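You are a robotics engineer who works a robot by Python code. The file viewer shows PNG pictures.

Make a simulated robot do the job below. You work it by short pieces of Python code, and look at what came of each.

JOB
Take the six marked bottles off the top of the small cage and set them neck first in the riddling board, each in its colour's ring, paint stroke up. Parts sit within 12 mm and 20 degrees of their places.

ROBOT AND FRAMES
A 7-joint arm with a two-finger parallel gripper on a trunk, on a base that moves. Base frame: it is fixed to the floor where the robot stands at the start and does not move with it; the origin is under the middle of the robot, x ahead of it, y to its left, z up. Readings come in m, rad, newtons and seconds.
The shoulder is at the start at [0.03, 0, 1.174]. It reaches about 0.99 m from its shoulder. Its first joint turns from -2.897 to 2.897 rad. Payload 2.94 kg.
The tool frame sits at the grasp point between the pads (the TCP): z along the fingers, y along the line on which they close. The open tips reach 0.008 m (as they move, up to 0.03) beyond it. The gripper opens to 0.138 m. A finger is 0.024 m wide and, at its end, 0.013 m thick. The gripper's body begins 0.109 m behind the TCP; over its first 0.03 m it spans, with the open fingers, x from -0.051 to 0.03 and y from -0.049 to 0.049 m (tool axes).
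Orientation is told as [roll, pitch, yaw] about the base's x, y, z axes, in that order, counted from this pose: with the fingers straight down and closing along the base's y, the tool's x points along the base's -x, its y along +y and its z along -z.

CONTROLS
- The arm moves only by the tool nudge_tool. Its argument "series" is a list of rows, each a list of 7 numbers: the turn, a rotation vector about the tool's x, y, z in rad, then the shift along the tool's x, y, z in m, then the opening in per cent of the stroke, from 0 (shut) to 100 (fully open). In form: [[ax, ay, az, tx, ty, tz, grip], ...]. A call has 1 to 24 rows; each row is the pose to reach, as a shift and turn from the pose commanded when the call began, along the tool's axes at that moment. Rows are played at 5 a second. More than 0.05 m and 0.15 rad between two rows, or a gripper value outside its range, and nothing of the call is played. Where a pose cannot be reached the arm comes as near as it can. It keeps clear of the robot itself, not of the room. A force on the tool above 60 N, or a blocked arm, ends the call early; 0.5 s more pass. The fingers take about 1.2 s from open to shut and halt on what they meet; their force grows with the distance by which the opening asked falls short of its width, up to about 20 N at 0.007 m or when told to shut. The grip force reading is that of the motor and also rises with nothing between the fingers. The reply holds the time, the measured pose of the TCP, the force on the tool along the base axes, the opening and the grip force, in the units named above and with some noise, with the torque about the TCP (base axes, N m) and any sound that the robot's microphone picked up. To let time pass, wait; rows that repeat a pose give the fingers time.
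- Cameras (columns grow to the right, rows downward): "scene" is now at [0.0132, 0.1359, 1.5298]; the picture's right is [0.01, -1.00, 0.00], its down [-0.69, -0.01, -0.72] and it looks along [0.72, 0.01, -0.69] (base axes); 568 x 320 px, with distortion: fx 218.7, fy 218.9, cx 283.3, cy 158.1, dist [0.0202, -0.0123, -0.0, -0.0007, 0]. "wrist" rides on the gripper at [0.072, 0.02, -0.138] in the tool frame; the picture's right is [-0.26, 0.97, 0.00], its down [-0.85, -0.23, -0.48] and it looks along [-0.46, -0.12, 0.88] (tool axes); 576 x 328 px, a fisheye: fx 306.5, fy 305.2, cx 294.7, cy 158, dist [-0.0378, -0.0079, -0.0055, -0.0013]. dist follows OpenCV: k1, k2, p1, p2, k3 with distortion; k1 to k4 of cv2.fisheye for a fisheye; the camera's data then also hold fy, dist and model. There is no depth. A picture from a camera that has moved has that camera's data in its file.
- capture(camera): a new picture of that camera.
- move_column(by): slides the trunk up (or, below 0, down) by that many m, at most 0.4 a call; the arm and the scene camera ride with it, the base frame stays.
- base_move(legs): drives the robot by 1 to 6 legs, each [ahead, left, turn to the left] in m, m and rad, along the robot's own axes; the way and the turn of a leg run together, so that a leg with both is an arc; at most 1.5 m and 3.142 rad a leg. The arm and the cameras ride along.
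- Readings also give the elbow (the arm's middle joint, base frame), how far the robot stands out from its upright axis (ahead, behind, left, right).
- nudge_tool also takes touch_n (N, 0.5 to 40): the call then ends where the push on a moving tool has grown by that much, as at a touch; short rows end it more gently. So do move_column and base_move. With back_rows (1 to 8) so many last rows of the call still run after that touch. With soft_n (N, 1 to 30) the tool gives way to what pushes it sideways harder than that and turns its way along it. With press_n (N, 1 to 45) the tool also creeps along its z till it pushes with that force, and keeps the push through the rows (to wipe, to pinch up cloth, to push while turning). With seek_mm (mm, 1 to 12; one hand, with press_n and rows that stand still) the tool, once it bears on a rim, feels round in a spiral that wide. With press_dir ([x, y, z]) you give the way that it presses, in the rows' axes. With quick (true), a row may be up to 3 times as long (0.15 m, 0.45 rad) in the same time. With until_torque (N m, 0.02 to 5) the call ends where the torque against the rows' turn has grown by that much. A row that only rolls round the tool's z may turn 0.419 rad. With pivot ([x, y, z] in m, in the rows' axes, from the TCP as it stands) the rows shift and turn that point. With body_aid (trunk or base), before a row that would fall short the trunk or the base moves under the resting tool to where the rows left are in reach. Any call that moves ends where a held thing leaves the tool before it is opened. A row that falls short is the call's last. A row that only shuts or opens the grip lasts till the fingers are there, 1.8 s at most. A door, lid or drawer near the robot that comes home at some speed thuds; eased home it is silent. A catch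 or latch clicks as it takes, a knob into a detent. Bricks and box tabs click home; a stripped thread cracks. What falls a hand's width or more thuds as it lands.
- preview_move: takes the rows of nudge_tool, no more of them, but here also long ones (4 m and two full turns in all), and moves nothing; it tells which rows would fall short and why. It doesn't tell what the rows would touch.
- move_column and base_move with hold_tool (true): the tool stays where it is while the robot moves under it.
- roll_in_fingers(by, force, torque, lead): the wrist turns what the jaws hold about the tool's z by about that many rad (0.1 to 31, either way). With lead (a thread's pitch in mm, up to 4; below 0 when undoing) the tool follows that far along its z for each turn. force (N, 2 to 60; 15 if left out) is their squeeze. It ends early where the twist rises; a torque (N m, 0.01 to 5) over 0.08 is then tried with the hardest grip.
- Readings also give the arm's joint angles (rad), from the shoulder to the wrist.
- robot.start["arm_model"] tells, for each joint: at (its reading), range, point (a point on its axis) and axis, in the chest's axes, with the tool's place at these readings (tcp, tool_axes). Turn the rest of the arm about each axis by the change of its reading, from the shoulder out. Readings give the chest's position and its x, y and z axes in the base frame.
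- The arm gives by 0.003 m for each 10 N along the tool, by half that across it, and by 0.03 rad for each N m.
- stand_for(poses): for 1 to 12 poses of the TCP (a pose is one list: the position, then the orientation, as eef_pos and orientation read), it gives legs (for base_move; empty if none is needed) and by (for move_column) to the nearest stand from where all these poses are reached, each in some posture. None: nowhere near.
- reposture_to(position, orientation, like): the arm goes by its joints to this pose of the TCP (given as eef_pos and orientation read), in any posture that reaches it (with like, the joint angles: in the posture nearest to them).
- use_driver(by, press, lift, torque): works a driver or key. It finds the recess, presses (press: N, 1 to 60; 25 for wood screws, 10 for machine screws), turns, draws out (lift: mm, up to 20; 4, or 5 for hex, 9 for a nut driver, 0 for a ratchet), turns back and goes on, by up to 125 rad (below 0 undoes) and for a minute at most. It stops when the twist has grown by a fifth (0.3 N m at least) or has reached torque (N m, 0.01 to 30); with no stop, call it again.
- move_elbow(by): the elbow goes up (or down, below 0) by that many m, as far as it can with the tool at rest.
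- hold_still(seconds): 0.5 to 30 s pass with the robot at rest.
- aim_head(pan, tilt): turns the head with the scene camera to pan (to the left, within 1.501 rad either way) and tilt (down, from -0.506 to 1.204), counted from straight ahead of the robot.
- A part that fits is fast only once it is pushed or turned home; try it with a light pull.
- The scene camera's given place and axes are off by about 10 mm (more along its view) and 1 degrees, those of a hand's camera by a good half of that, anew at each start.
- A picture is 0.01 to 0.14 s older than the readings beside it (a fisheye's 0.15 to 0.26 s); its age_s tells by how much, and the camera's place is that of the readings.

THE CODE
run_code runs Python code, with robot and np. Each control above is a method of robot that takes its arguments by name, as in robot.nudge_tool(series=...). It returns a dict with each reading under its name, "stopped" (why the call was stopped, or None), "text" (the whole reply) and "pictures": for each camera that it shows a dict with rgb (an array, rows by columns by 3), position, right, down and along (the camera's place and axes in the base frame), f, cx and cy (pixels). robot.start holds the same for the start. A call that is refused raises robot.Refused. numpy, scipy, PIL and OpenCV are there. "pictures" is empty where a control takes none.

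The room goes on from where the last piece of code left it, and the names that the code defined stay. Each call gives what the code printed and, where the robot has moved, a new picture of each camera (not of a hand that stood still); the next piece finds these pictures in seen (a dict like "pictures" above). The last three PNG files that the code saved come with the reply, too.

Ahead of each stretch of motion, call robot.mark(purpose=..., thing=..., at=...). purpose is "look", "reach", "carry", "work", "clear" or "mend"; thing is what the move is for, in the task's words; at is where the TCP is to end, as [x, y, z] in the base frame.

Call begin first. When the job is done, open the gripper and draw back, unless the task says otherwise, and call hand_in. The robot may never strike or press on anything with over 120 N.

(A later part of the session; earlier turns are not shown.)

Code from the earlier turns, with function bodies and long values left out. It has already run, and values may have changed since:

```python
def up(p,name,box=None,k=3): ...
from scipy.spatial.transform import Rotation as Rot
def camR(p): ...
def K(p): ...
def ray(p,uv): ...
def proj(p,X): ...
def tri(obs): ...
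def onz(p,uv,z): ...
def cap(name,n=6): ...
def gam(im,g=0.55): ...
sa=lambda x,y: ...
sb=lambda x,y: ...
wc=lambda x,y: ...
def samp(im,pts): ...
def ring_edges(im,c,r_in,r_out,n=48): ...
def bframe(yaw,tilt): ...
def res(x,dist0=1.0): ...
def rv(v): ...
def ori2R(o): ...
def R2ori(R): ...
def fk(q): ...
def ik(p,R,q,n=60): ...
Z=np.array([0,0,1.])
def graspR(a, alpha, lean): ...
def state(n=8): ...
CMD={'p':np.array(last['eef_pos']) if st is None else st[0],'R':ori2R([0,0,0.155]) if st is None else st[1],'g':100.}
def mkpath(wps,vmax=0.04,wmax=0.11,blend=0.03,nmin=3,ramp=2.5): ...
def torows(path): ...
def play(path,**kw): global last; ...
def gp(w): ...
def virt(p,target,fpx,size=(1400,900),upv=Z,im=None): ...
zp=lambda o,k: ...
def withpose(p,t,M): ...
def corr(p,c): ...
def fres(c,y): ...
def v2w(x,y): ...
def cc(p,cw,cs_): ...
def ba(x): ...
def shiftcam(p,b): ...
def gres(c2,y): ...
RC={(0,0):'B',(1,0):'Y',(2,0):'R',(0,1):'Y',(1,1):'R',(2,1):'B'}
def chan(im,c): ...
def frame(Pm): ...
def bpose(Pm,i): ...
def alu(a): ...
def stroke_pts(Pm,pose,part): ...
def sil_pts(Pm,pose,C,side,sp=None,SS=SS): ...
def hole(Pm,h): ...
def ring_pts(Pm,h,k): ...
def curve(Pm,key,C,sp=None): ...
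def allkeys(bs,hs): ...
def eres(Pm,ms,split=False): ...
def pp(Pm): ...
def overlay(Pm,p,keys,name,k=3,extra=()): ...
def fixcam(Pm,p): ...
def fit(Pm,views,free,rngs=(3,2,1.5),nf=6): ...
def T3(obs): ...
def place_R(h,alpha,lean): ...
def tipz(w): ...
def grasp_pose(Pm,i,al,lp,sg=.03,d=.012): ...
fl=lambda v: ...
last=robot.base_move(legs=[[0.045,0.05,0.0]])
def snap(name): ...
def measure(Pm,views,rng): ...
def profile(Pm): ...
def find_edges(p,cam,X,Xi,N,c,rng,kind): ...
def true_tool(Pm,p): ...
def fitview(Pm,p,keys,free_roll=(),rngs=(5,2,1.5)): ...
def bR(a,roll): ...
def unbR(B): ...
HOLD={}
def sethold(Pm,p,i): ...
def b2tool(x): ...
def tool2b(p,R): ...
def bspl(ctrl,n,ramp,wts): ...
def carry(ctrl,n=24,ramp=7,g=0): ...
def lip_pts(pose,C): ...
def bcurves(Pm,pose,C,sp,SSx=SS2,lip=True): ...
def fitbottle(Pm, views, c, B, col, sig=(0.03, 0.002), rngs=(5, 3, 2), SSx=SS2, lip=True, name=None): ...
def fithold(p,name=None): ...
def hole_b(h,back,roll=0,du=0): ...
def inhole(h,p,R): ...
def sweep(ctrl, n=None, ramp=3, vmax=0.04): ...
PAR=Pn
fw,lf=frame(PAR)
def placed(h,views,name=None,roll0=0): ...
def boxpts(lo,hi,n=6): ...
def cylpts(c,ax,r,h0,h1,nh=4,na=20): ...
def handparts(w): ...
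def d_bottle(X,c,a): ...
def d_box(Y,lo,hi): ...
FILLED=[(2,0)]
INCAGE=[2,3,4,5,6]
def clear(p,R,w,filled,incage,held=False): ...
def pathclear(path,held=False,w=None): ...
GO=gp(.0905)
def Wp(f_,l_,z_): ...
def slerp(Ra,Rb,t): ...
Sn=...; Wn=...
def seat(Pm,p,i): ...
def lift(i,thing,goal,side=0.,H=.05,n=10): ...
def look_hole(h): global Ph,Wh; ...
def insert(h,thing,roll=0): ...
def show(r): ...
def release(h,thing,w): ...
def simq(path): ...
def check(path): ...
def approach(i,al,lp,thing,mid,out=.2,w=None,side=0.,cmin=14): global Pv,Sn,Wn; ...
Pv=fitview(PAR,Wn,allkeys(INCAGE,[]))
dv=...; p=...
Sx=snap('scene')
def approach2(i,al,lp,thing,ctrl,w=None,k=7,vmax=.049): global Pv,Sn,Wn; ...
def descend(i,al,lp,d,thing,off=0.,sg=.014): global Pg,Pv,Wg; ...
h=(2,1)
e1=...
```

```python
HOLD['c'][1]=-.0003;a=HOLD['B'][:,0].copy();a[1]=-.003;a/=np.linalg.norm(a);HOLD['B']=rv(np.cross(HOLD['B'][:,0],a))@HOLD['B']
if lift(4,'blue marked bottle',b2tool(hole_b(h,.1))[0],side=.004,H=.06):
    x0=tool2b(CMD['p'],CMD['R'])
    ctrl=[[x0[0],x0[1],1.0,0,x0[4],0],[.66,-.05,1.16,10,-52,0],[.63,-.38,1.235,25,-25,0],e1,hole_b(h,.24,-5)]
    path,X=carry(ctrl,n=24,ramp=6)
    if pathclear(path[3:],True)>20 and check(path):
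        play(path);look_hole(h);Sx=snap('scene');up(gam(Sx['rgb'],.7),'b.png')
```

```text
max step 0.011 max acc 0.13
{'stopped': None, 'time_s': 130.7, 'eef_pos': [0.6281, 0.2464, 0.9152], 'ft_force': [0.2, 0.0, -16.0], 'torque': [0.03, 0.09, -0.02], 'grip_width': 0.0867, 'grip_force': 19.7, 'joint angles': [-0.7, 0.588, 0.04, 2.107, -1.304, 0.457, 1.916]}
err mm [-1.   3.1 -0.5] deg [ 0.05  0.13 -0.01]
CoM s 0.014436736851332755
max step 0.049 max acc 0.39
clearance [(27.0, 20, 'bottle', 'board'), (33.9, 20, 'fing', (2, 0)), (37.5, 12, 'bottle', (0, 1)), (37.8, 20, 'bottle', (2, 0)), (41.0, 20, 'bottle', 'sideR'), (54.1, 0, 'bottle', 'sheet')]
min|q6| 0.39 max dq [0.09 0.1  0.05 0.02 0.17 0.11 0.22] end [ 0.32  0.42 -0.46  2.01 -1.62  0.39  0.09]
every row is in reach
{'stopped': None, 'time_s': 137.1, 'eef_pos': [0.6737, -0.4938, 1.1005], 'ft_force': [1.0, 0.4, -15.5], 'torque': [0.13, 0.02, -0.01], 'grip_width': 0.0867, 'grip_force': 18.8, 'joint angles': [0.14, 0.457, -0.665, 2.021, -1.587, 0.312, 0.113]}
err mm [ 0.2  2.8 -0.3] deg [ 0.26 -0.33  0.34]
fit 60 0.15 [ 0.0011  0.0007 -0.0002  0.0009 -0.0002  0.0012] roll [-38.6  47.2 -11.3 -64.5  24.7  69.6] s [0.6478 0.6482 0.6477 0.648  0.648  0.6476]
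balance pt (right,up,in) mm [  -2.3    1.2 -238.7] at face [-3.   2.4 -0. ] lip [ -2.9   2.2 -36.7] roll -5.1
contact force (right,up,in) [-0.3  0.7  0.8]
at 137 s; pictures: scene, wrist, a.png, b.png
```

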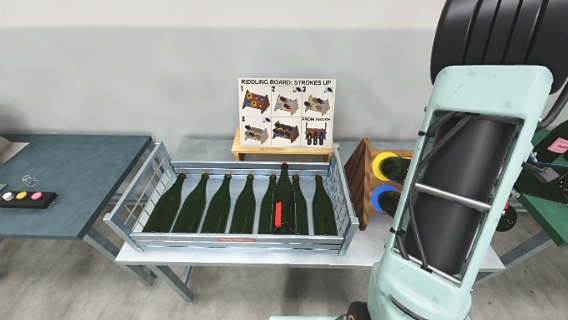

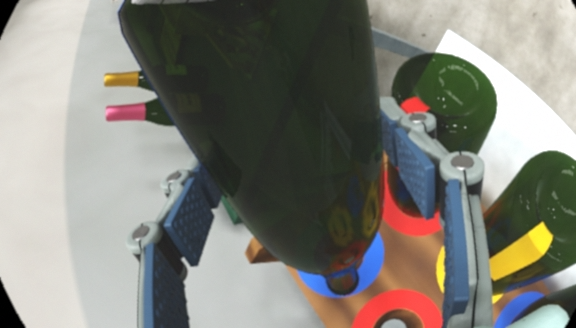

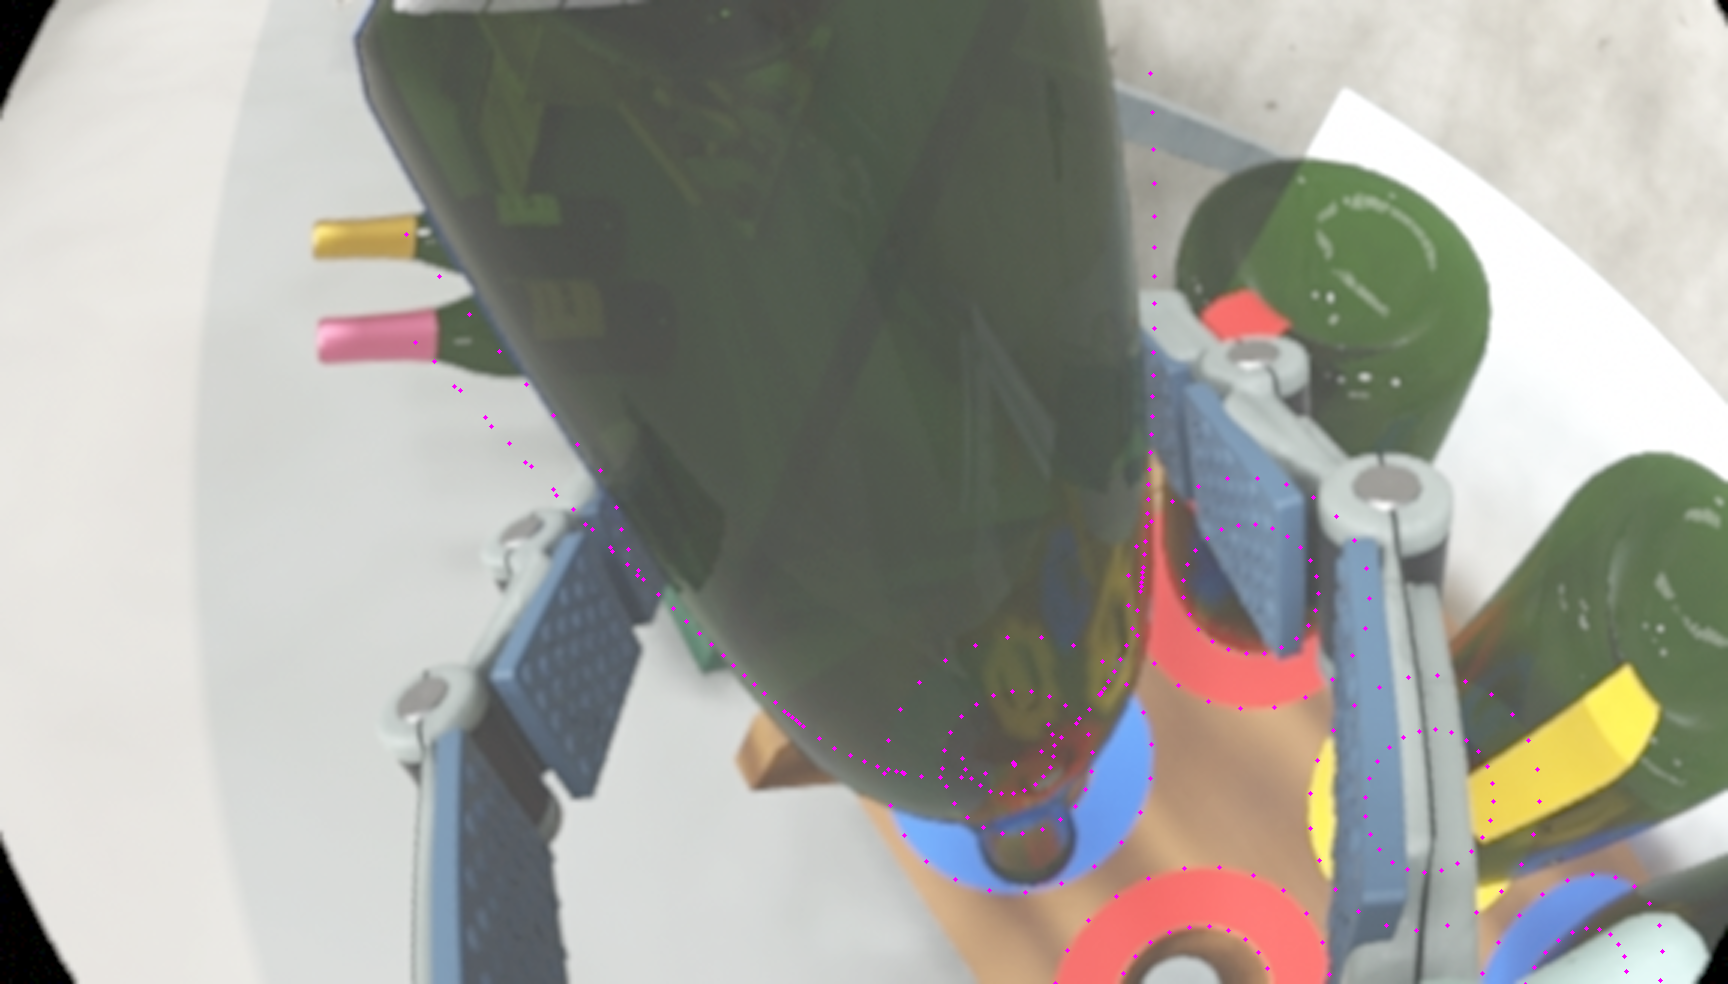

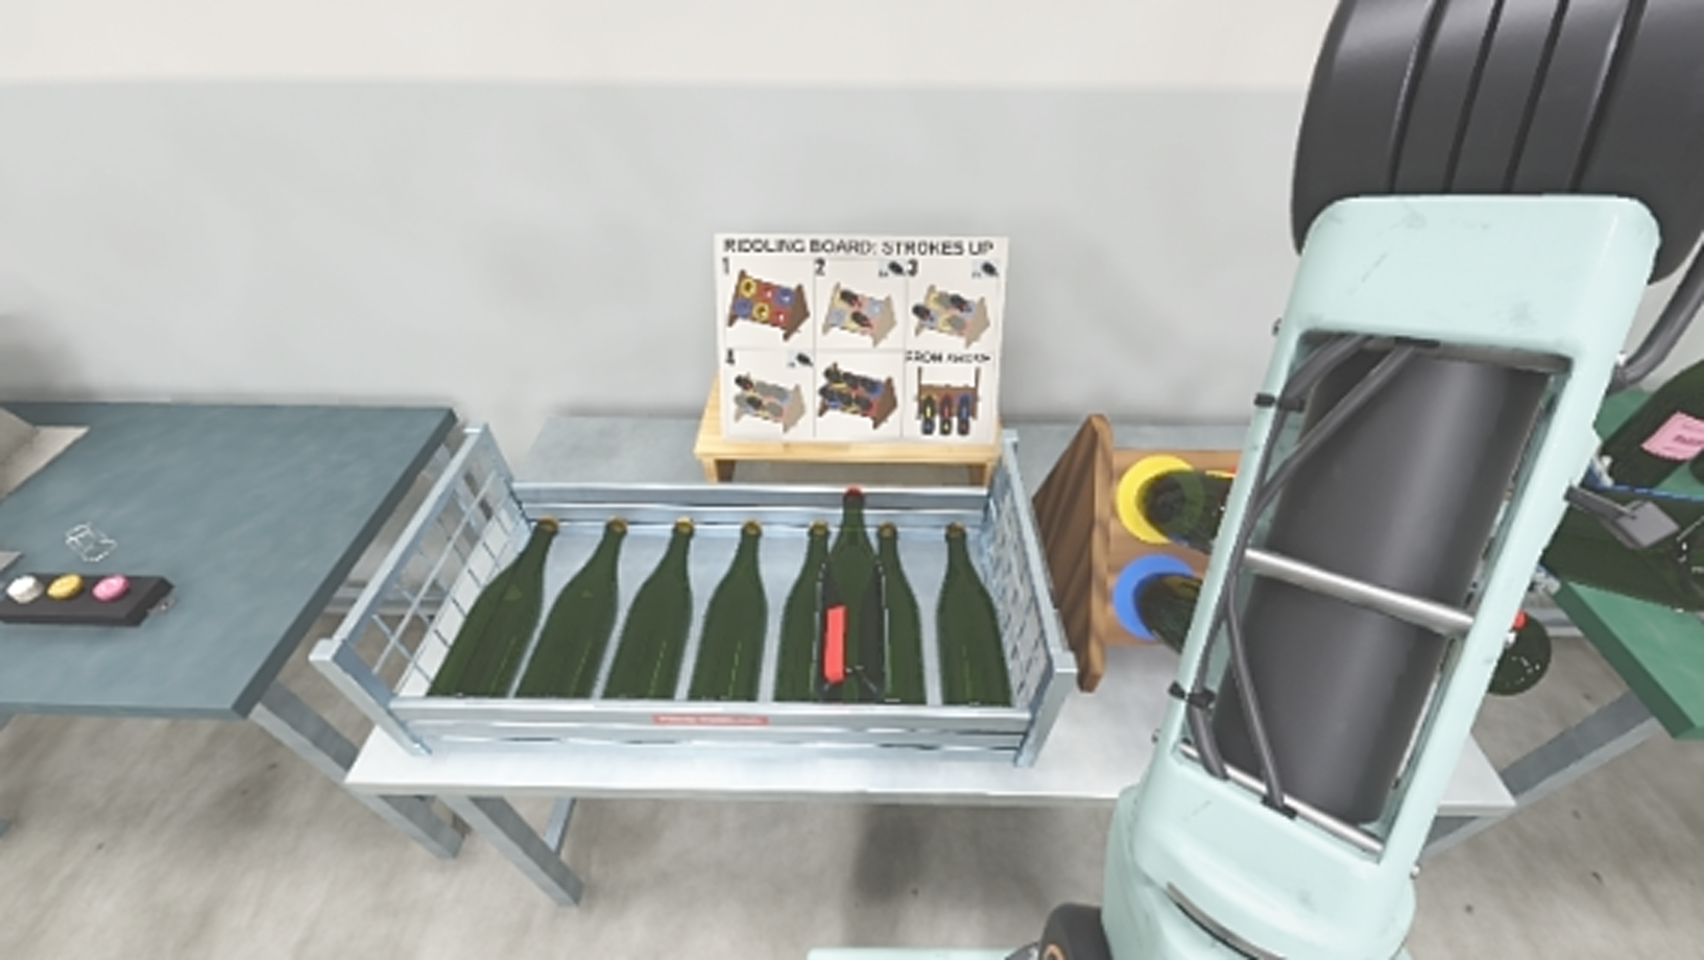

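```python
print(last['text'])
H0={k:(v.copy() if hasattr(v,'copy') else v) for k,v in HOLD.items()}
HOLD['B']=rv([0,-np.radians(11.5),0])@H0['B'];HOLD['c']=np.array([-.001,-.0003,.015]);print(HOLD['B'][:,0])
for it in range(2):
    c,B=fithold(Wh,'a.png');HOLD.update(c=c,B=B)
a=HOLD['B'][:,0];q=c-a*c[0]/a[0];print('alpha',np.degrees(np.arccos(a[2])),'from tips',tipz(.088)-q[2])
inhole(h,*true_tool(Ph,Wh))
d=np.abs(Sx['rgb'].astype(int)-Sn['rgb']).max(2)
up(np.concatenate([gam(Sn['rgb'],.7)[130:235,335:420],gam(Sx['rgb'],.7)[130:235,335:420]],1),'b.png',None,9)
```

```text
time_s: 137.1
eef_pos: [0.6737, -0.4938, 1.1005]
orientation: [-0.877, 0.419, 0.664]
ft_force: [1.0, 0.4, -15.5]
torque: [0.13, 0.02, -0.01]
grip_width: 0.0867
grip_force: 18.8
joint angles: [0.14, 0.457, -0.665, 2.021, -1.587, 0.312, 0.113]
elbow: [0.4185, -0.082, 1.4856]
joints allow a turn about the tool's z of: [5.585, -3.142]
trunk travel left (down, up): [-0.393, 0.061]
robot x, y, heading: [0.201, -0.0664, 0.157]
stands out: [0.443, 0.283, 0.283, 0.54]
chest position: [0.2063, -0.0694, 1.1738]
chest axes: [[0.9879, 0.1548, -0.0008], [-0.1548, 0.9879, 0.0011], [0.001, -0.001, 1.0]]
head pan, tilt: [0.01, 0.764]
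[-0.9521 -0.003   0.3057]
bottle fit 28 0.2 [-0.    0.55 -0.52] [-1.6  1.7  0.7]
in hand [ 0.     -0.0004  0.0128] [-0.9485  0.0033  0.3168]
bottle fit 27 0.15 [ 0.   -0.02  0.01] [-1.   0.3 -0. ]
in hand [ 0.0009 -0.0003  0.0122] [-0.9486  0.003   0.3165]
alpha 71.55095743941479 from tips 0.012727318577895951
balance pt (right,up,in) mm [  -0.7    0.5 -239.6] at face [-43.3  18.3  -4.5] lip [-36.6  15.5 -41.4] roll -12.6
contact force (right,up,in) [-0.3  0.7  0.8]
at 137 s; pictures: a.png, b.png
```

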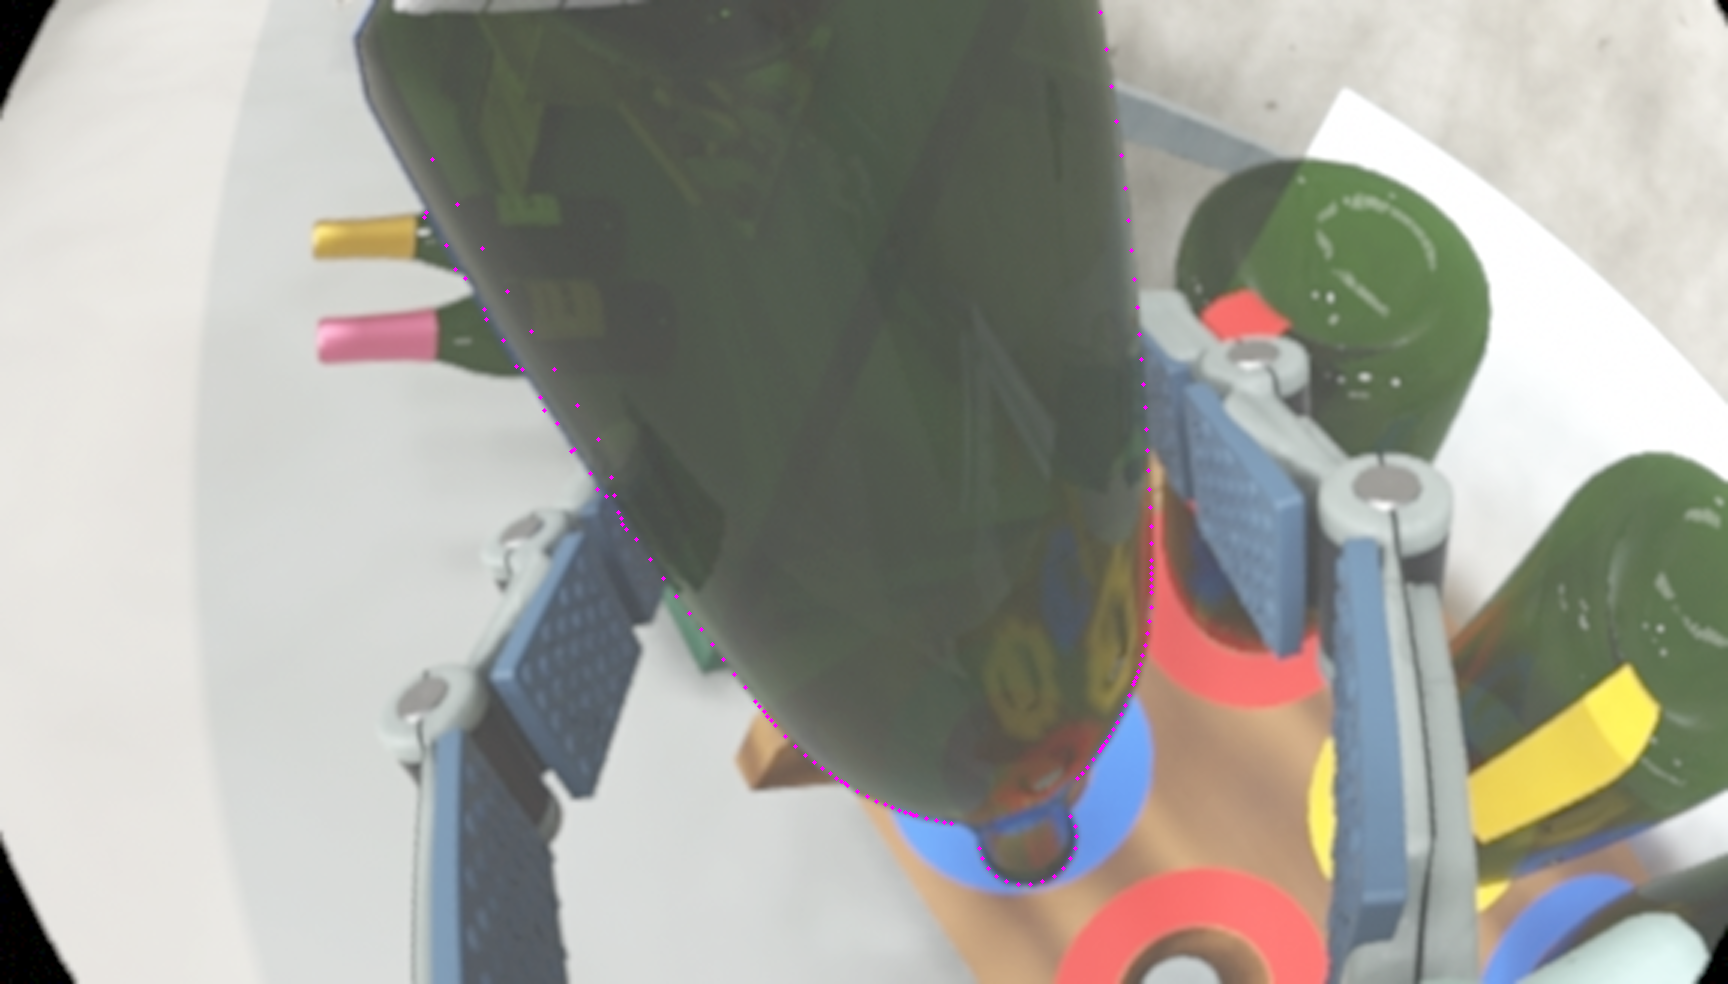

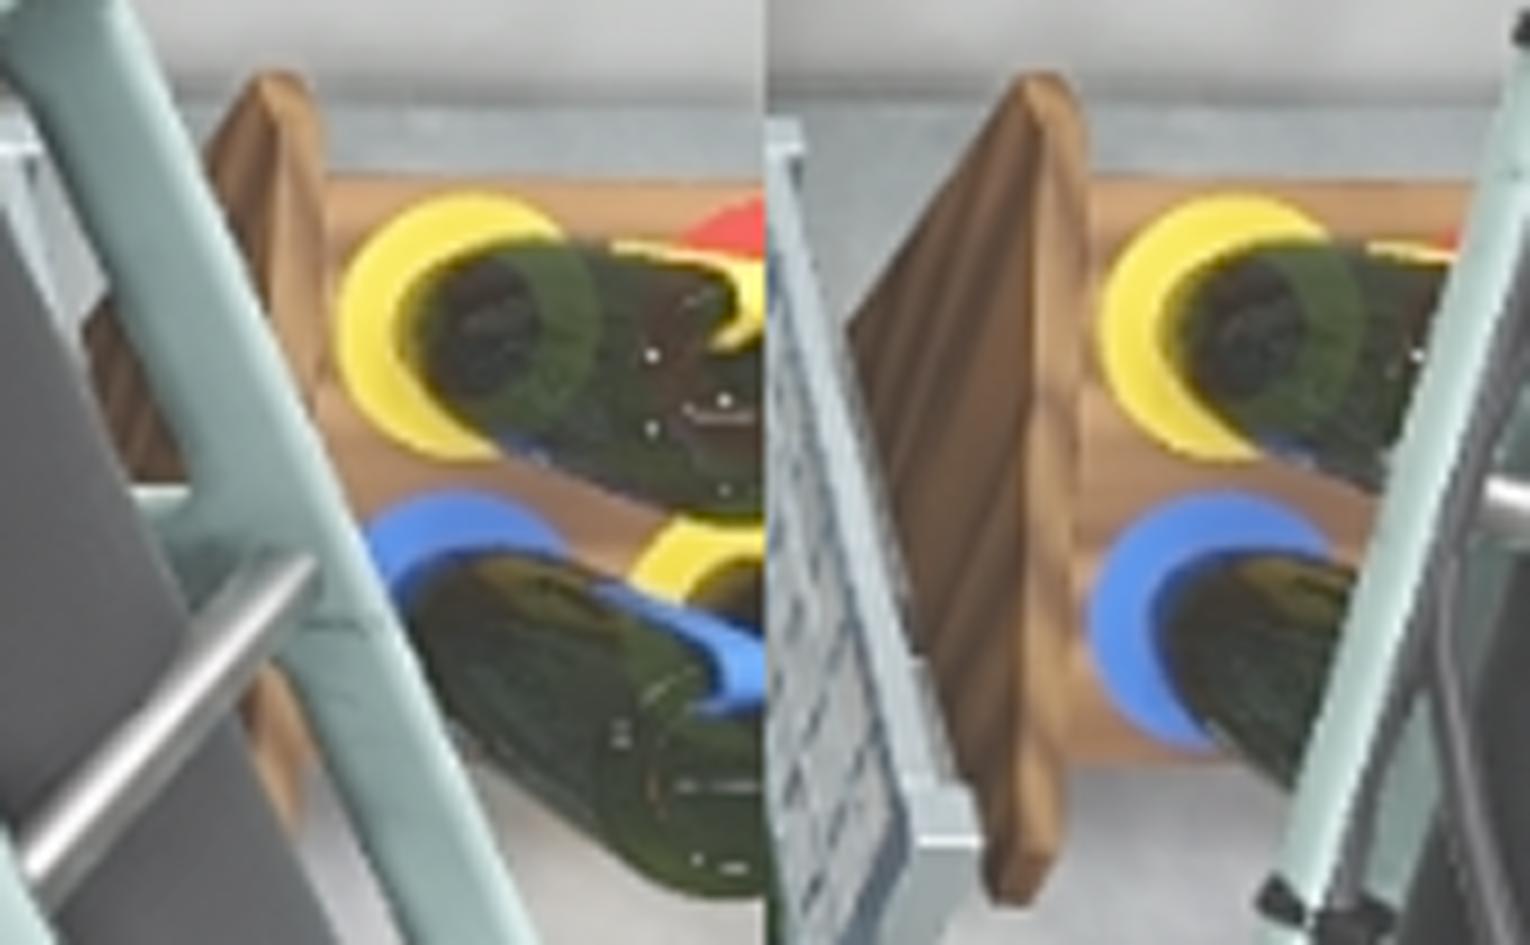

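```python
for ro in(-4,-5,-6,-7): print(ro,clear(*b2tool(hole_b(h,.1,ro)),.087,FILLED,[])[:4])
RO=-5.5
path,X=carry([hole_b(h,.225,RO)],n=8,ramp=4)
robot.mark(purpose='mend',thing='blue marked bottle',at=fl(path[-1][0]))
if pathclear(path,True)>8 and check(path+[(*b2tool(hole_b(h,.09,RO)),0)]):
    play(path);look_hole(h);fithold(Wh,'b.png')
```

```text
-4 [(15.5, 'wrist', (0, 1)), (15.6, 'neck', (0, 1)), (16.5, 'body', (0, 1)), (22.6, 'fing', (2, 0))]
-5 [(18.5, 'body', (0, 1)), (19.5, 'neck', (0, 1)), (19.8, 'wrist', (0, 1)), (22.8, 'fing', (2, 0))]
-6 [(20.7, 'body', (0, 1)), (23.1, 'fing', (2, 0)), (23.4, 'neck', (0, 1)), (24.1, 'wrist', (0, 1))]
-7 [(23.0, 'body', (0, 1)), (23.4, 'fing', (2, 0)), (27.4, 'neck', (0, 1)), (28.5, 'wrist', (0, 1))]
max step 0.004 max acc 0.03
clearance [(12.0, 7, 'bottle', 'board'), (27.6, 7, 'fing', (2, 0)), (35.8, 7, 'body', (0, 1)), (37.5, 6, 'bottle', (2, 0)), (38.2, 7, 'bottle', 'sideR'), (61.0, 7, 'fing', (1, 0))]
min|q6| 0.31 max dq [0.07 0.32 0.14 0.35 0.19 0.08 0.06] end [ 0.16  0.93 -0.48  1.56 -1.2   0.63  0.01]
every row is in reach
{'stopped': None, 'time_s': 139.1, 'eef_pos': [0.689, -0.4884, 1.0905], 'ft_force': [0.1, 0.2, -15.6], 'torque': [0.18, 0.03, -0.03], 'grip_width': 0.0867, 'grip_force': 19.4, 'joint angles': [0.089, 0.597, -0.623, 1.922, -1.401, 0.538, 0.073]}
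err mm [1.4 3.8 0.4] deg [ 0.27 -0.31  0.26]
fit 55 0.24 [-0.0015  0.0025  0.0012  0.0013  0.0014 -0.0001] roll [-38.6  47.2 -11.3 -64.5  24.7  69.6] s [0.6478 0.6482 0.6477 0.648  0.648  0.6476]
balance pt (right,up,in) mm [  -3.6    1.4 -223.1] at face [-5.  3. -0.] lip [ -4.8   2.9 -21.2] roll -5.8
contact force (right,up,in) [-0.2  0.   0.2]
bottle fit 20 0.2 [-0.   -0.05  0.29] [-2.4  0.4 -0.1]
in hand [ 0.003  -0.0001  0.0112] [-0.9502  0.0038  0.3116]
at 139 s; pictures: scene, wrist, a.png, b.png
```

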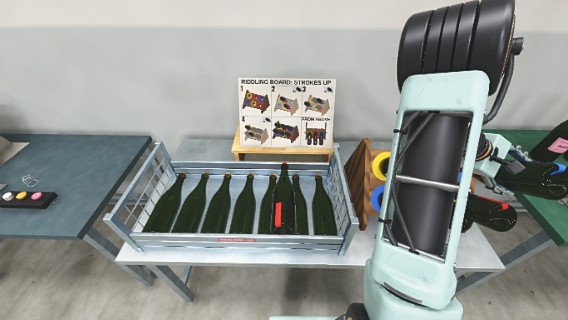

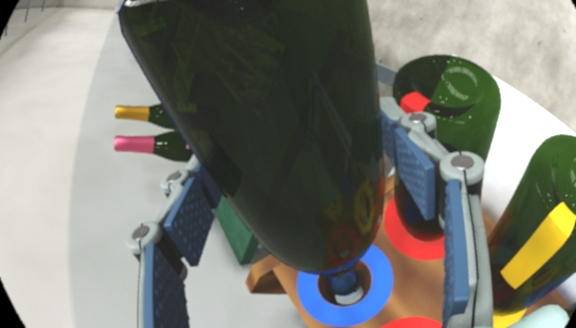

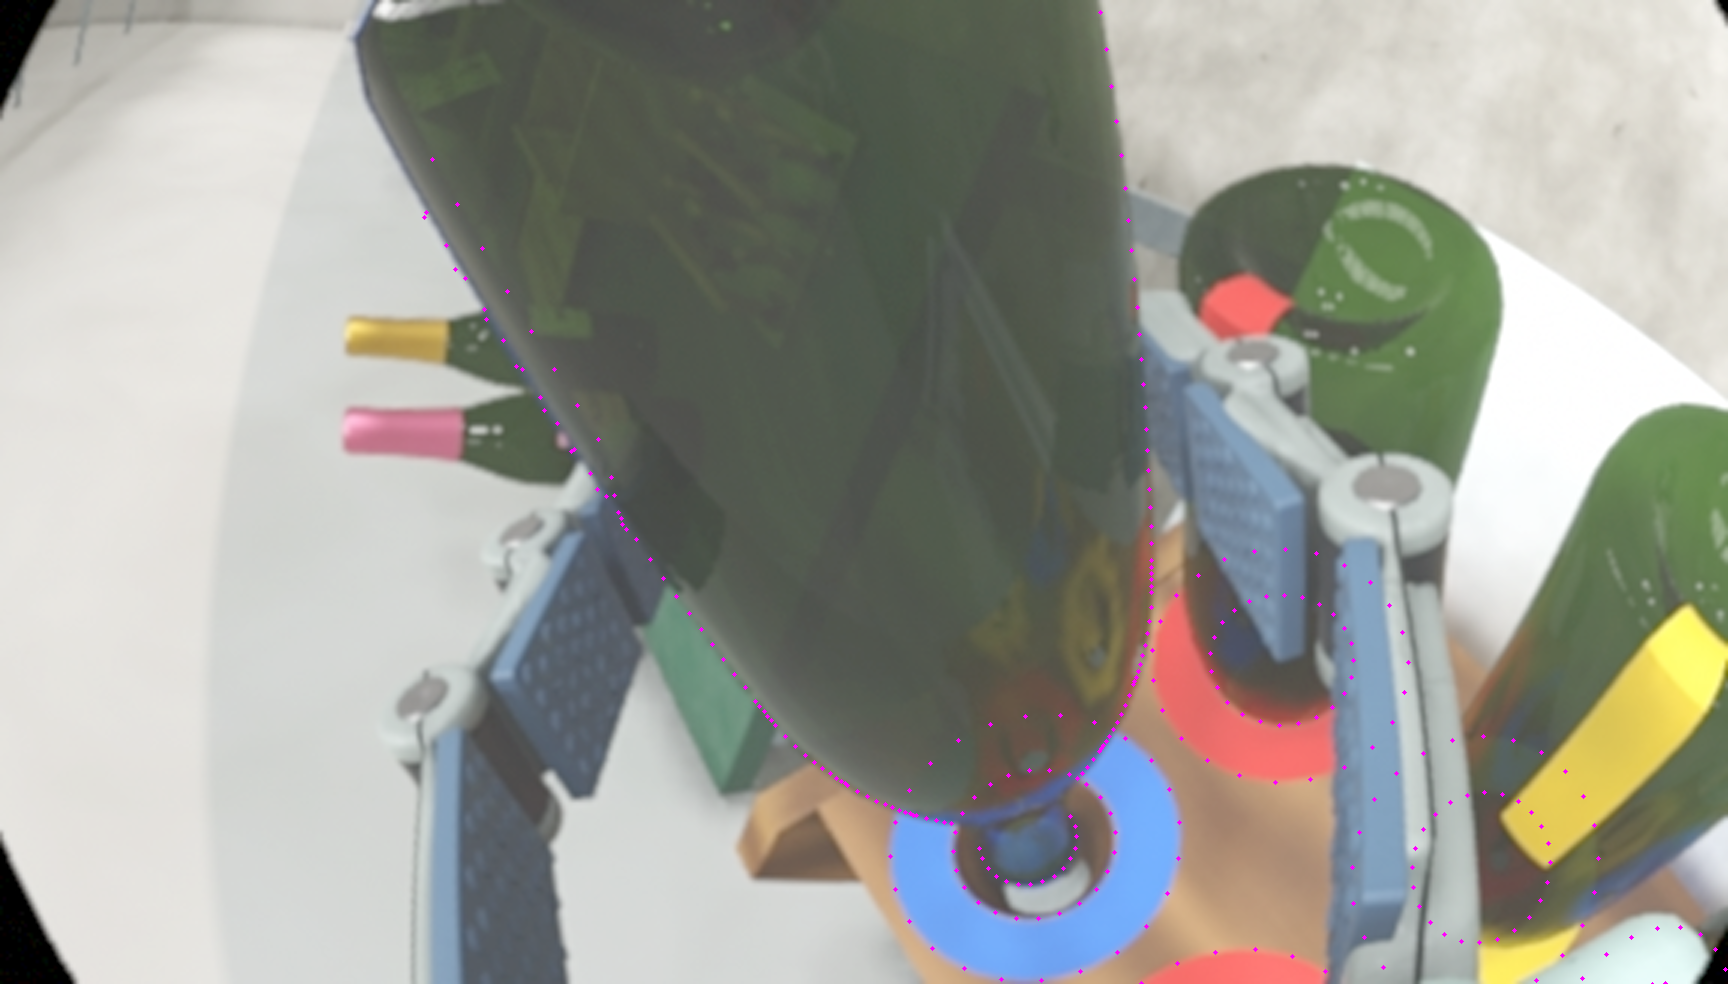

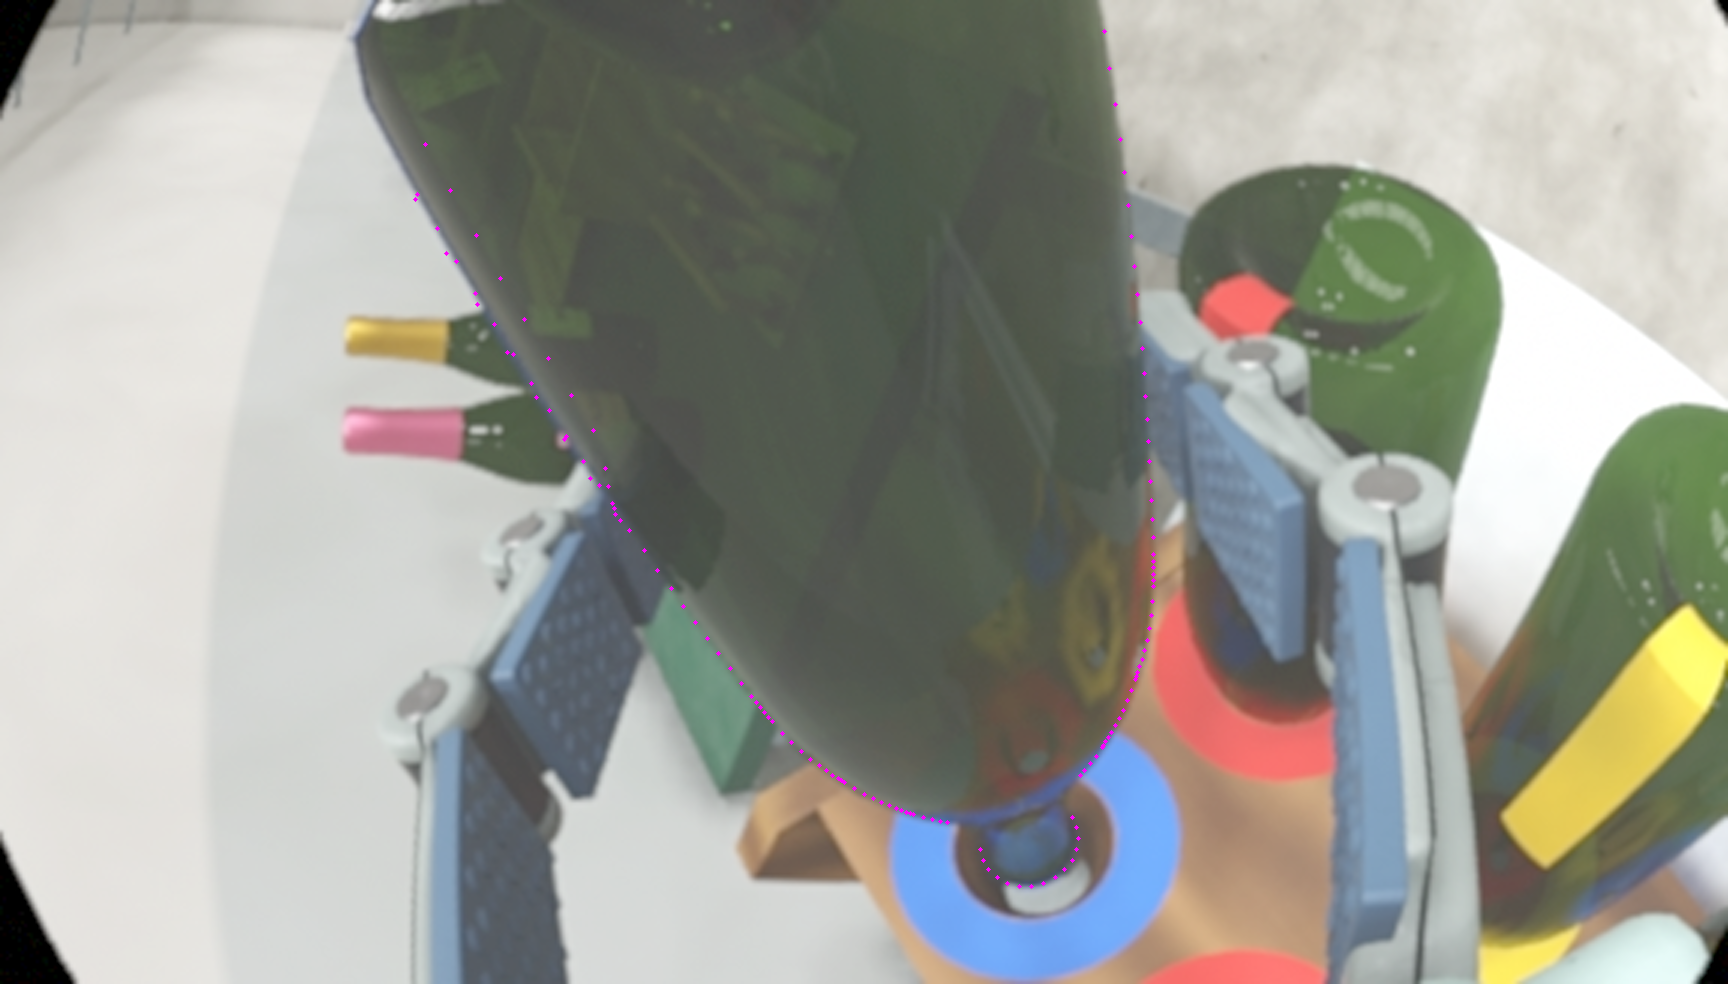

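```python
insert(h,'blue marked bottle',-4)
print(clear(*true_tool(Ph,Wh),.104,FILLED,[])[:4])
```

```text
min|q6| 0.54 max dq [0.01 0.06 0.02 0.06 0.03 0.02 0.03] end [ 0.15  0.94 -0.49  1.57 -1.26  0.62  0.06]
every row is in reach
time_s: 144.8
eef_pos: [0.7796, -0.4773, 1.0114]
orientation: [-0.982, 0.546, 0.481]
ft_force: [-0.7, 1.1, -12.8]
torque: [0.11, -0.11, -0.18]
grip_width: 0.0867
grip_force: 19.8
joint angles: [0.134, 0.911, -0.508, 1.613, -1.269, 0.611, 0.072]
elbow: [0.5389, -0.0751, 1.3702]
joints allow a turn about the tool's z of: [4.712, -3.142]
trunk travel left (down, up): [-0.394, 0.06]
robot x, y, heading: [0.201, -0.0664, 0.157]
stands out: [0.561, 0.283, 0.283, 0.541]
chest position: [0.2065, -0.0693, 1.1738]
chest axes: [[0.9879, 0.1549, -0.0011], [-0.1549, 0.9879, 0.001], [0.0013, -0.0008, 1.0]]
head pan, tilt: [0.01, 0.764]
stopped in row 8: the force on the tool changed by as much as was asked; the commanded pose now lies on the row's line, as far along as the tool got
{'stopped': "stopped in row 8: the force on the tool changed by as much as was asked; the commanded pose now lies on the row's line, as far along as the tool got", 'time_s': 144.8, 'eef_pos': [0.7796, -0.4773, 1.0114], 'ft_force': [-0.7, 1.1, -12.8], 'torque': [0.11, -0.11, -0.18], 'grip_width': 0.0867, 'grip_force': 19.8, 'joint angles': [0.134, 0.911, -0.508, 1.613, -1.269, 0.611, 0.072]}
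err mm [0. 0. 0.] deg [0. 0. 0.]
fit 45 0.17 [-0.001  -0.0002  0.0004 -0.0001  0.0006  0.0012] roll [-38.6  47.2 -11.3 -64.5  24.7  69.6] s [0.6478 0.6482 0.6477 0.648  0.648  0.6476]
balance pt (right,up,in) mm [  -0.     0.  -101.3] at face [ 0.7 -0.1 -0. ] lip [  1.4  -0.1 100.7] roll -3.6
contact force (right,up,in) [-1.2  1.7 -2.1]
[(15.1, 'neck', (0, 1)), (15.2, 'wrist', (0, 1)), (16.2, 'body', (0, 1)), (17.3, 'fing', (2, 0))]
at 145 s; pictures: scene, wrist, a.png
```

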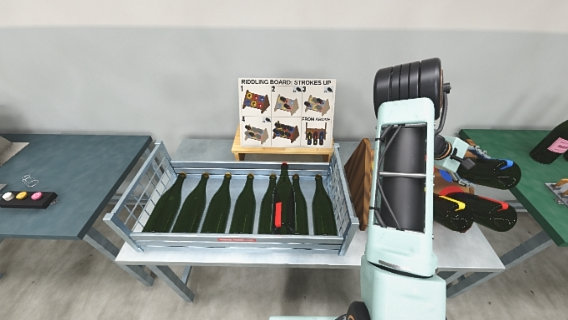

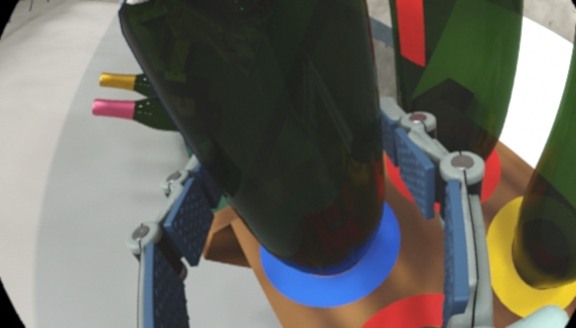

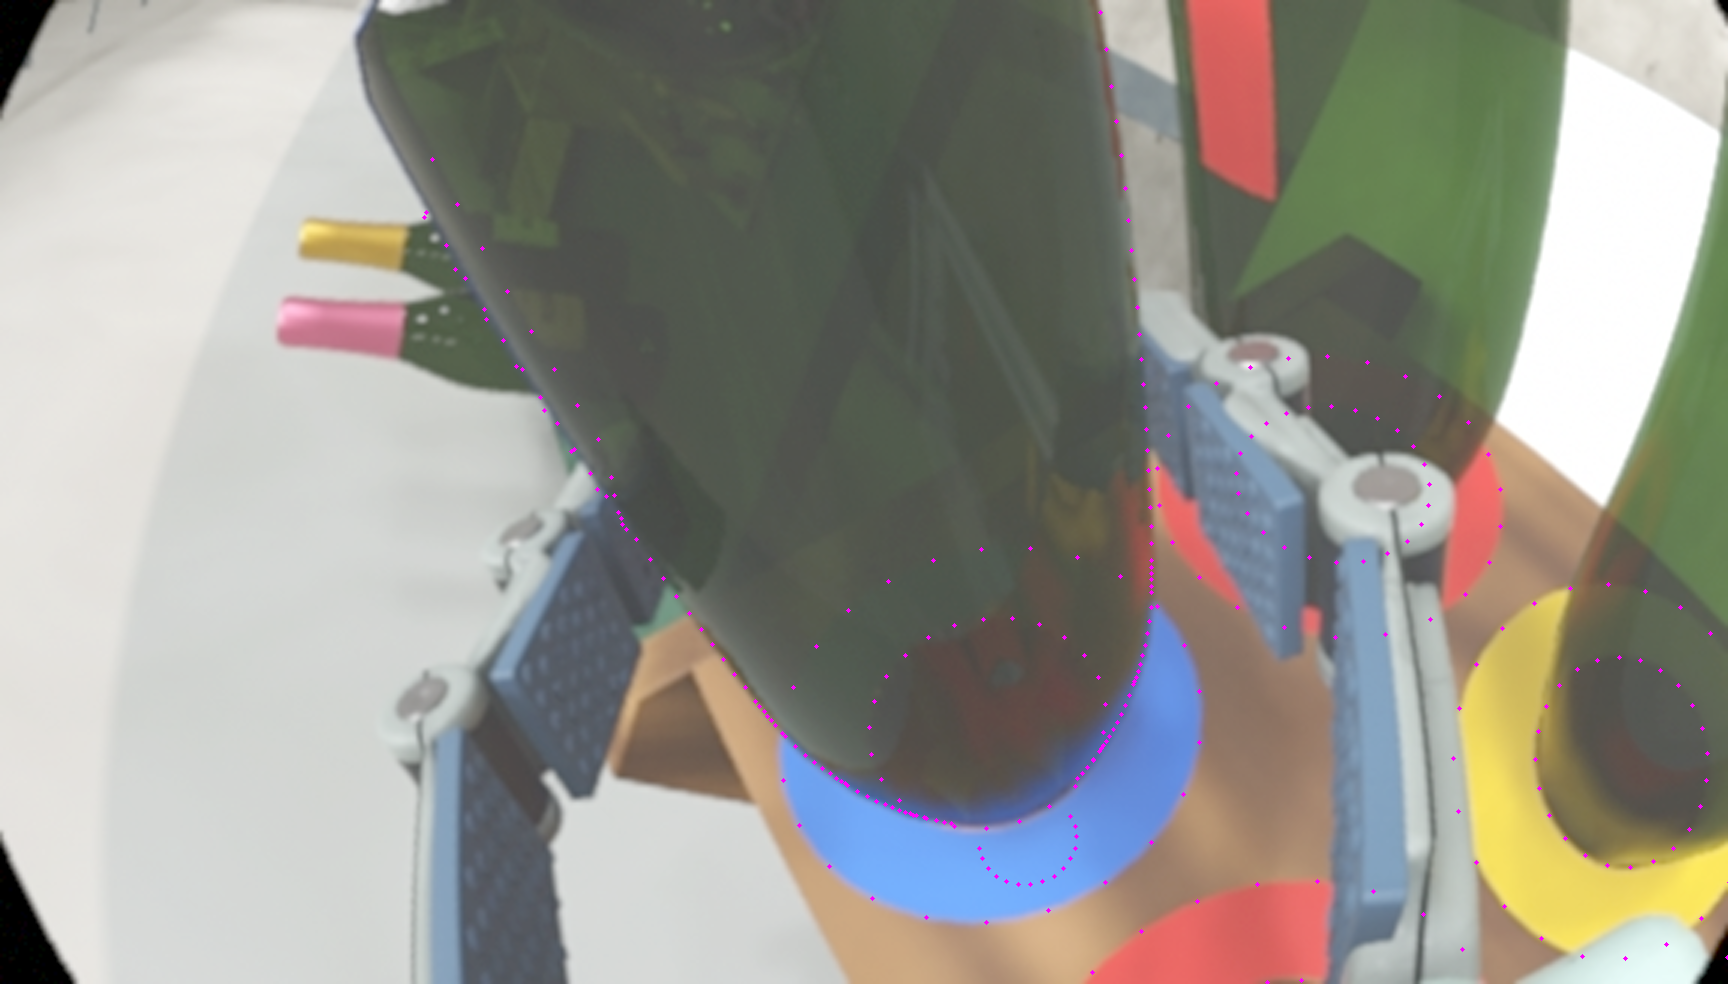

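```python
if release(h,'blue marked bottle',.106):
    p,R=CMD['p'],CMD['R'];_,r,u,n=hole(PAR,h);dv=-n-R[:,2]*.1
    pg,Rg=grasp_pose(PAR,5,69,6,sg=.013,d=.016)
    path=sweep([(p+dv*.08,R,CMD['g']),(p+dv*.13,R,CMD['g']),(p+dv*.18+lf*.03+Z*.04,R,CMD['g']),(Wp(.68,-.36,1.26),slerp(R,Rg,.45),gp(.098)),(Wp(.70,-.1,1.17),slerp(R,Rg,.85),gp(.096)),(Wp(.68,0.03,1.06),Rg,gp(.096))],vmax=.046)
    print(len(path));c0=pathclear(path[:7]);c=pathclear(path[7:])
    robot.mark(purpose='reach',thing='red marked bottle',at=fl(pg))
    if c0>5 and c>20 and len(path)<=24 and check(path):
        play(path);Sx=snap('scene');up(gam(Sx['rgb'],.7),'a.png',(350,125,540,245),8)
```

```text
{'stopped': None, 'time_s': 146.3, 'eef_pos': [0.7811, -0.4787, 1.0093], 'ft_force': [-0.6, 0.1, -0.1], 'torque': [-0.03, -0.03, -0.02], 'grip_width': 0.1055, 'grip_force': 0.1, 'joint angles': [0.14, 0.918, -0.506, 1.604, -1.264, 0.611, 0.068]}
extra {'mean force': [0.06, 0.22, -2.23]}
err mm [-0.1  0.1 -0.9] deg [-0.09  0.06  0.06]
22
clearance [(8.9, 1, 'fing', (2, 1)), (11.5, 2, 'body', (0, 1)), (15.0, 0, 'neck', (0, 1)), (15.6, 0, 'wrist', (0, 1)), (17.3, 0, 'fing', (2, 0)), (43.0, 0, 'fing', (1, 0))]
clearance [(62.9, 2, 'fing', (0, 1)), (122.3, 0, 'body', (0, 1)), (134.5, 0, 'fing', (2, 1)), (140.3, 0, 'fing', (1, 0)), (140.9, 14, 'fing', 'b5'), (148.0, 12, 'fing', 'wallR')]
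min|q6| 0.56 max dq [0.05 0.14 0.05 0.12 0.17 0.09 0.16] end [-0.54  0.2  -0.17  2.09 -0.37  0.57  0.66]
every row is in reach
{'stopped': None, 'time_s': 151.8, 'eef_pos': [0.6649, 0.1243, 1.061], 'ft_force': [-0.2, -0.2, 0.0], 'torque': [-0.03, 0.04, 0.0], 'grip_width': 0.0949, 'grip_force': 0.1, 'joint angles': [-0.501, 0.194, -0.126, 2.103, -0.374, 0.578, 0.656]}
err mm [-4.2 -0.6  1. ] deg [-0.01  0.37  0.39]
at 152 s; pictures: scene, wrist, a.png
```

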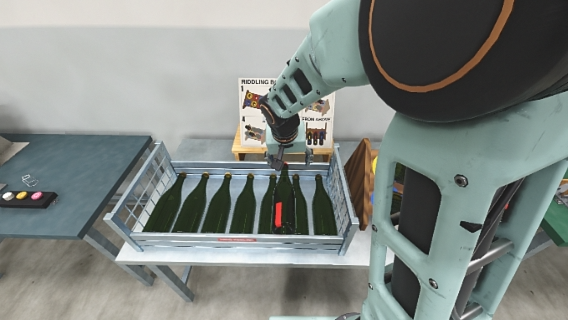

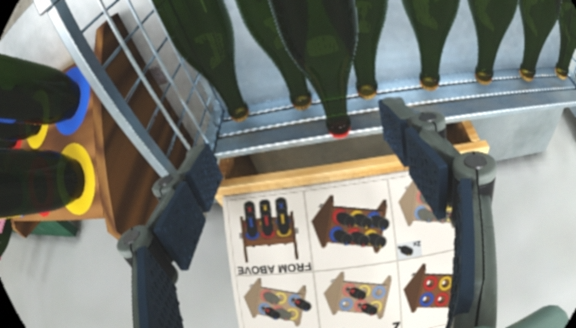

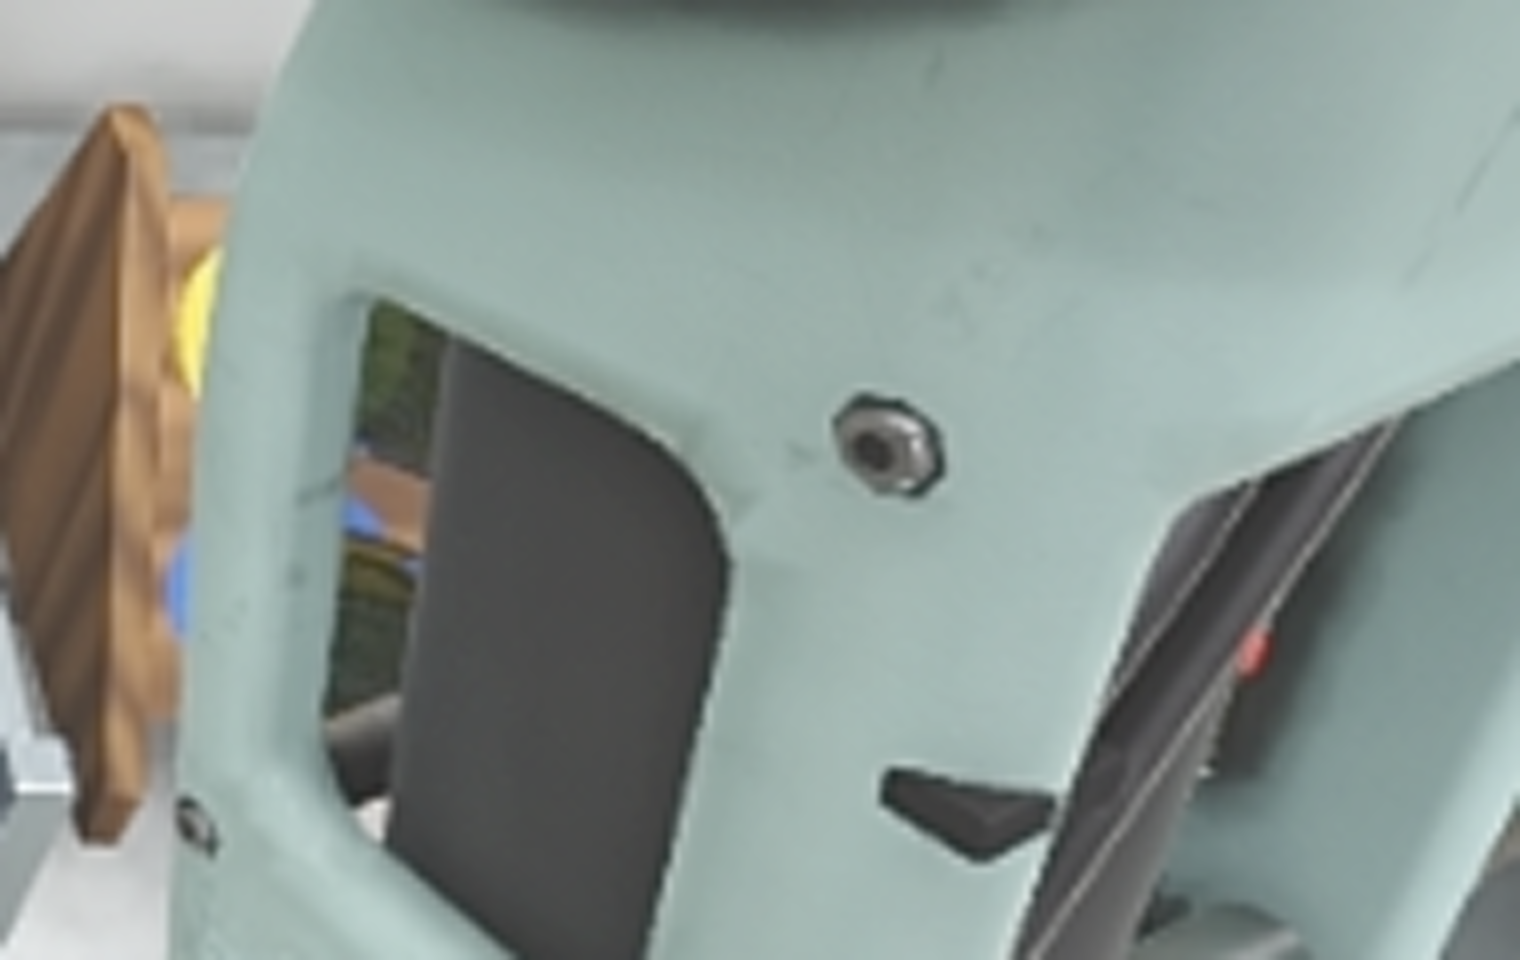

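```python
robot.mark(purpose='reach',thing='red marked bottle',at=fl(pg))
last=robot.base_move(legs=[[0.0,-0.15,0.0]],hold_tool=True);print(last['text'])
CMD.update(p=np.array(last['eef_pos']),R=ori2R(last['orientation']))
path=sweep([(pg-Rg[:,2]*.12,Rg,CMD['g']),(pg-Rg[:,2]*.057,Rg,CMD['g'])],vmax=.04,ramp=2)
if not last['stopped'] and check(path+[(pg,Rg,CMD['g'])]):
    play(path);Wn=snap('wrist');Wn['near']=True;Sn=snap('scene')
    Pv=fitview(PAR,Wn,allkeys(INCAGE,[]),(5,));overlay(Pv,Wn,allkeys(INCAGE,[]),'a.png');overlay(PAR,Sn,allkeys([5],RC),'b.png')
    pt,Rt=true_tool(Pv,Wn);print(1000*Rt.T@(pg-pt),np.degrees(Rot.from_matrix(Rt.T@Rg).as_rotvec()))
```

```text
time_s: 155.4
eef_pos: [0.667, 0.125, 1.0611]
orientation: [-0.111, -0.358, 0.187]
ft_force: [0.2, 0.6, -1.1]
torque: [-0.03, -0.01, 0.02]
grip_width: 0.0949
grip_force: 0.0
joint angles: [-0.735, 0.377, -0.056, 1.834, -0.422, 0.754, 0.956]
elbow: [0.3637, -0.0836, 1.4957]
trunk travel left (down, up): [-0.394, 0.06]
robot x, y, heading: [0.2282, -0.2134, 0.156]
stands out: [0.505, 0.283, 0.349, 0.283]
chest position: [0.228, -0.215, 1.1742]
chest axes: [[0.9879, 0.1548, 0.0], [-0.1548, 0.9879, -0.0002], [0.0, 0.0002, 1.0]]
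head pan, tilt: [0.01, 0.764]
min|q6| 0.32 max dq [0.05 0.15 0.04 0.06 0.05 0.1  0.1 ] end [-0.91  0.79 -0.2   1.92 -0.63  0.32  1.36]
every row is in reach
{'stopped': None, 'time_s': 157.0, 'eef_pos': [0.6227, 0.1379, 0.9096], 'ft_force': [1.2, 0.7, -0.2], 'torque': [0.0, 0.03, 0.0], 'grip_width': 0.0949, 'grip_force': 0.1, 'joint angles': [-0.934, 0.639, -0.18, 1.977, -0.604, 0.415, 1.339]}
err mm [-1.3 -0.8  1.3] deg [-0.04 -0.33 -0.13]
fit 44 0.29 [ 0.0022 -0.0022  0.0013  0.0005  0.0014 -0.0019] roll [-38.6  47.2 -11.3 -64.5  26.9  69.6] s [0.6478 0.6482 0.6477 0.648  0.6496 0.6476]
[-0.791   1.6906 59.9739] [-0.1859  0.1178 -0.4375]
at 157 s; pictures: scene, wrist, a.png, b.png
```

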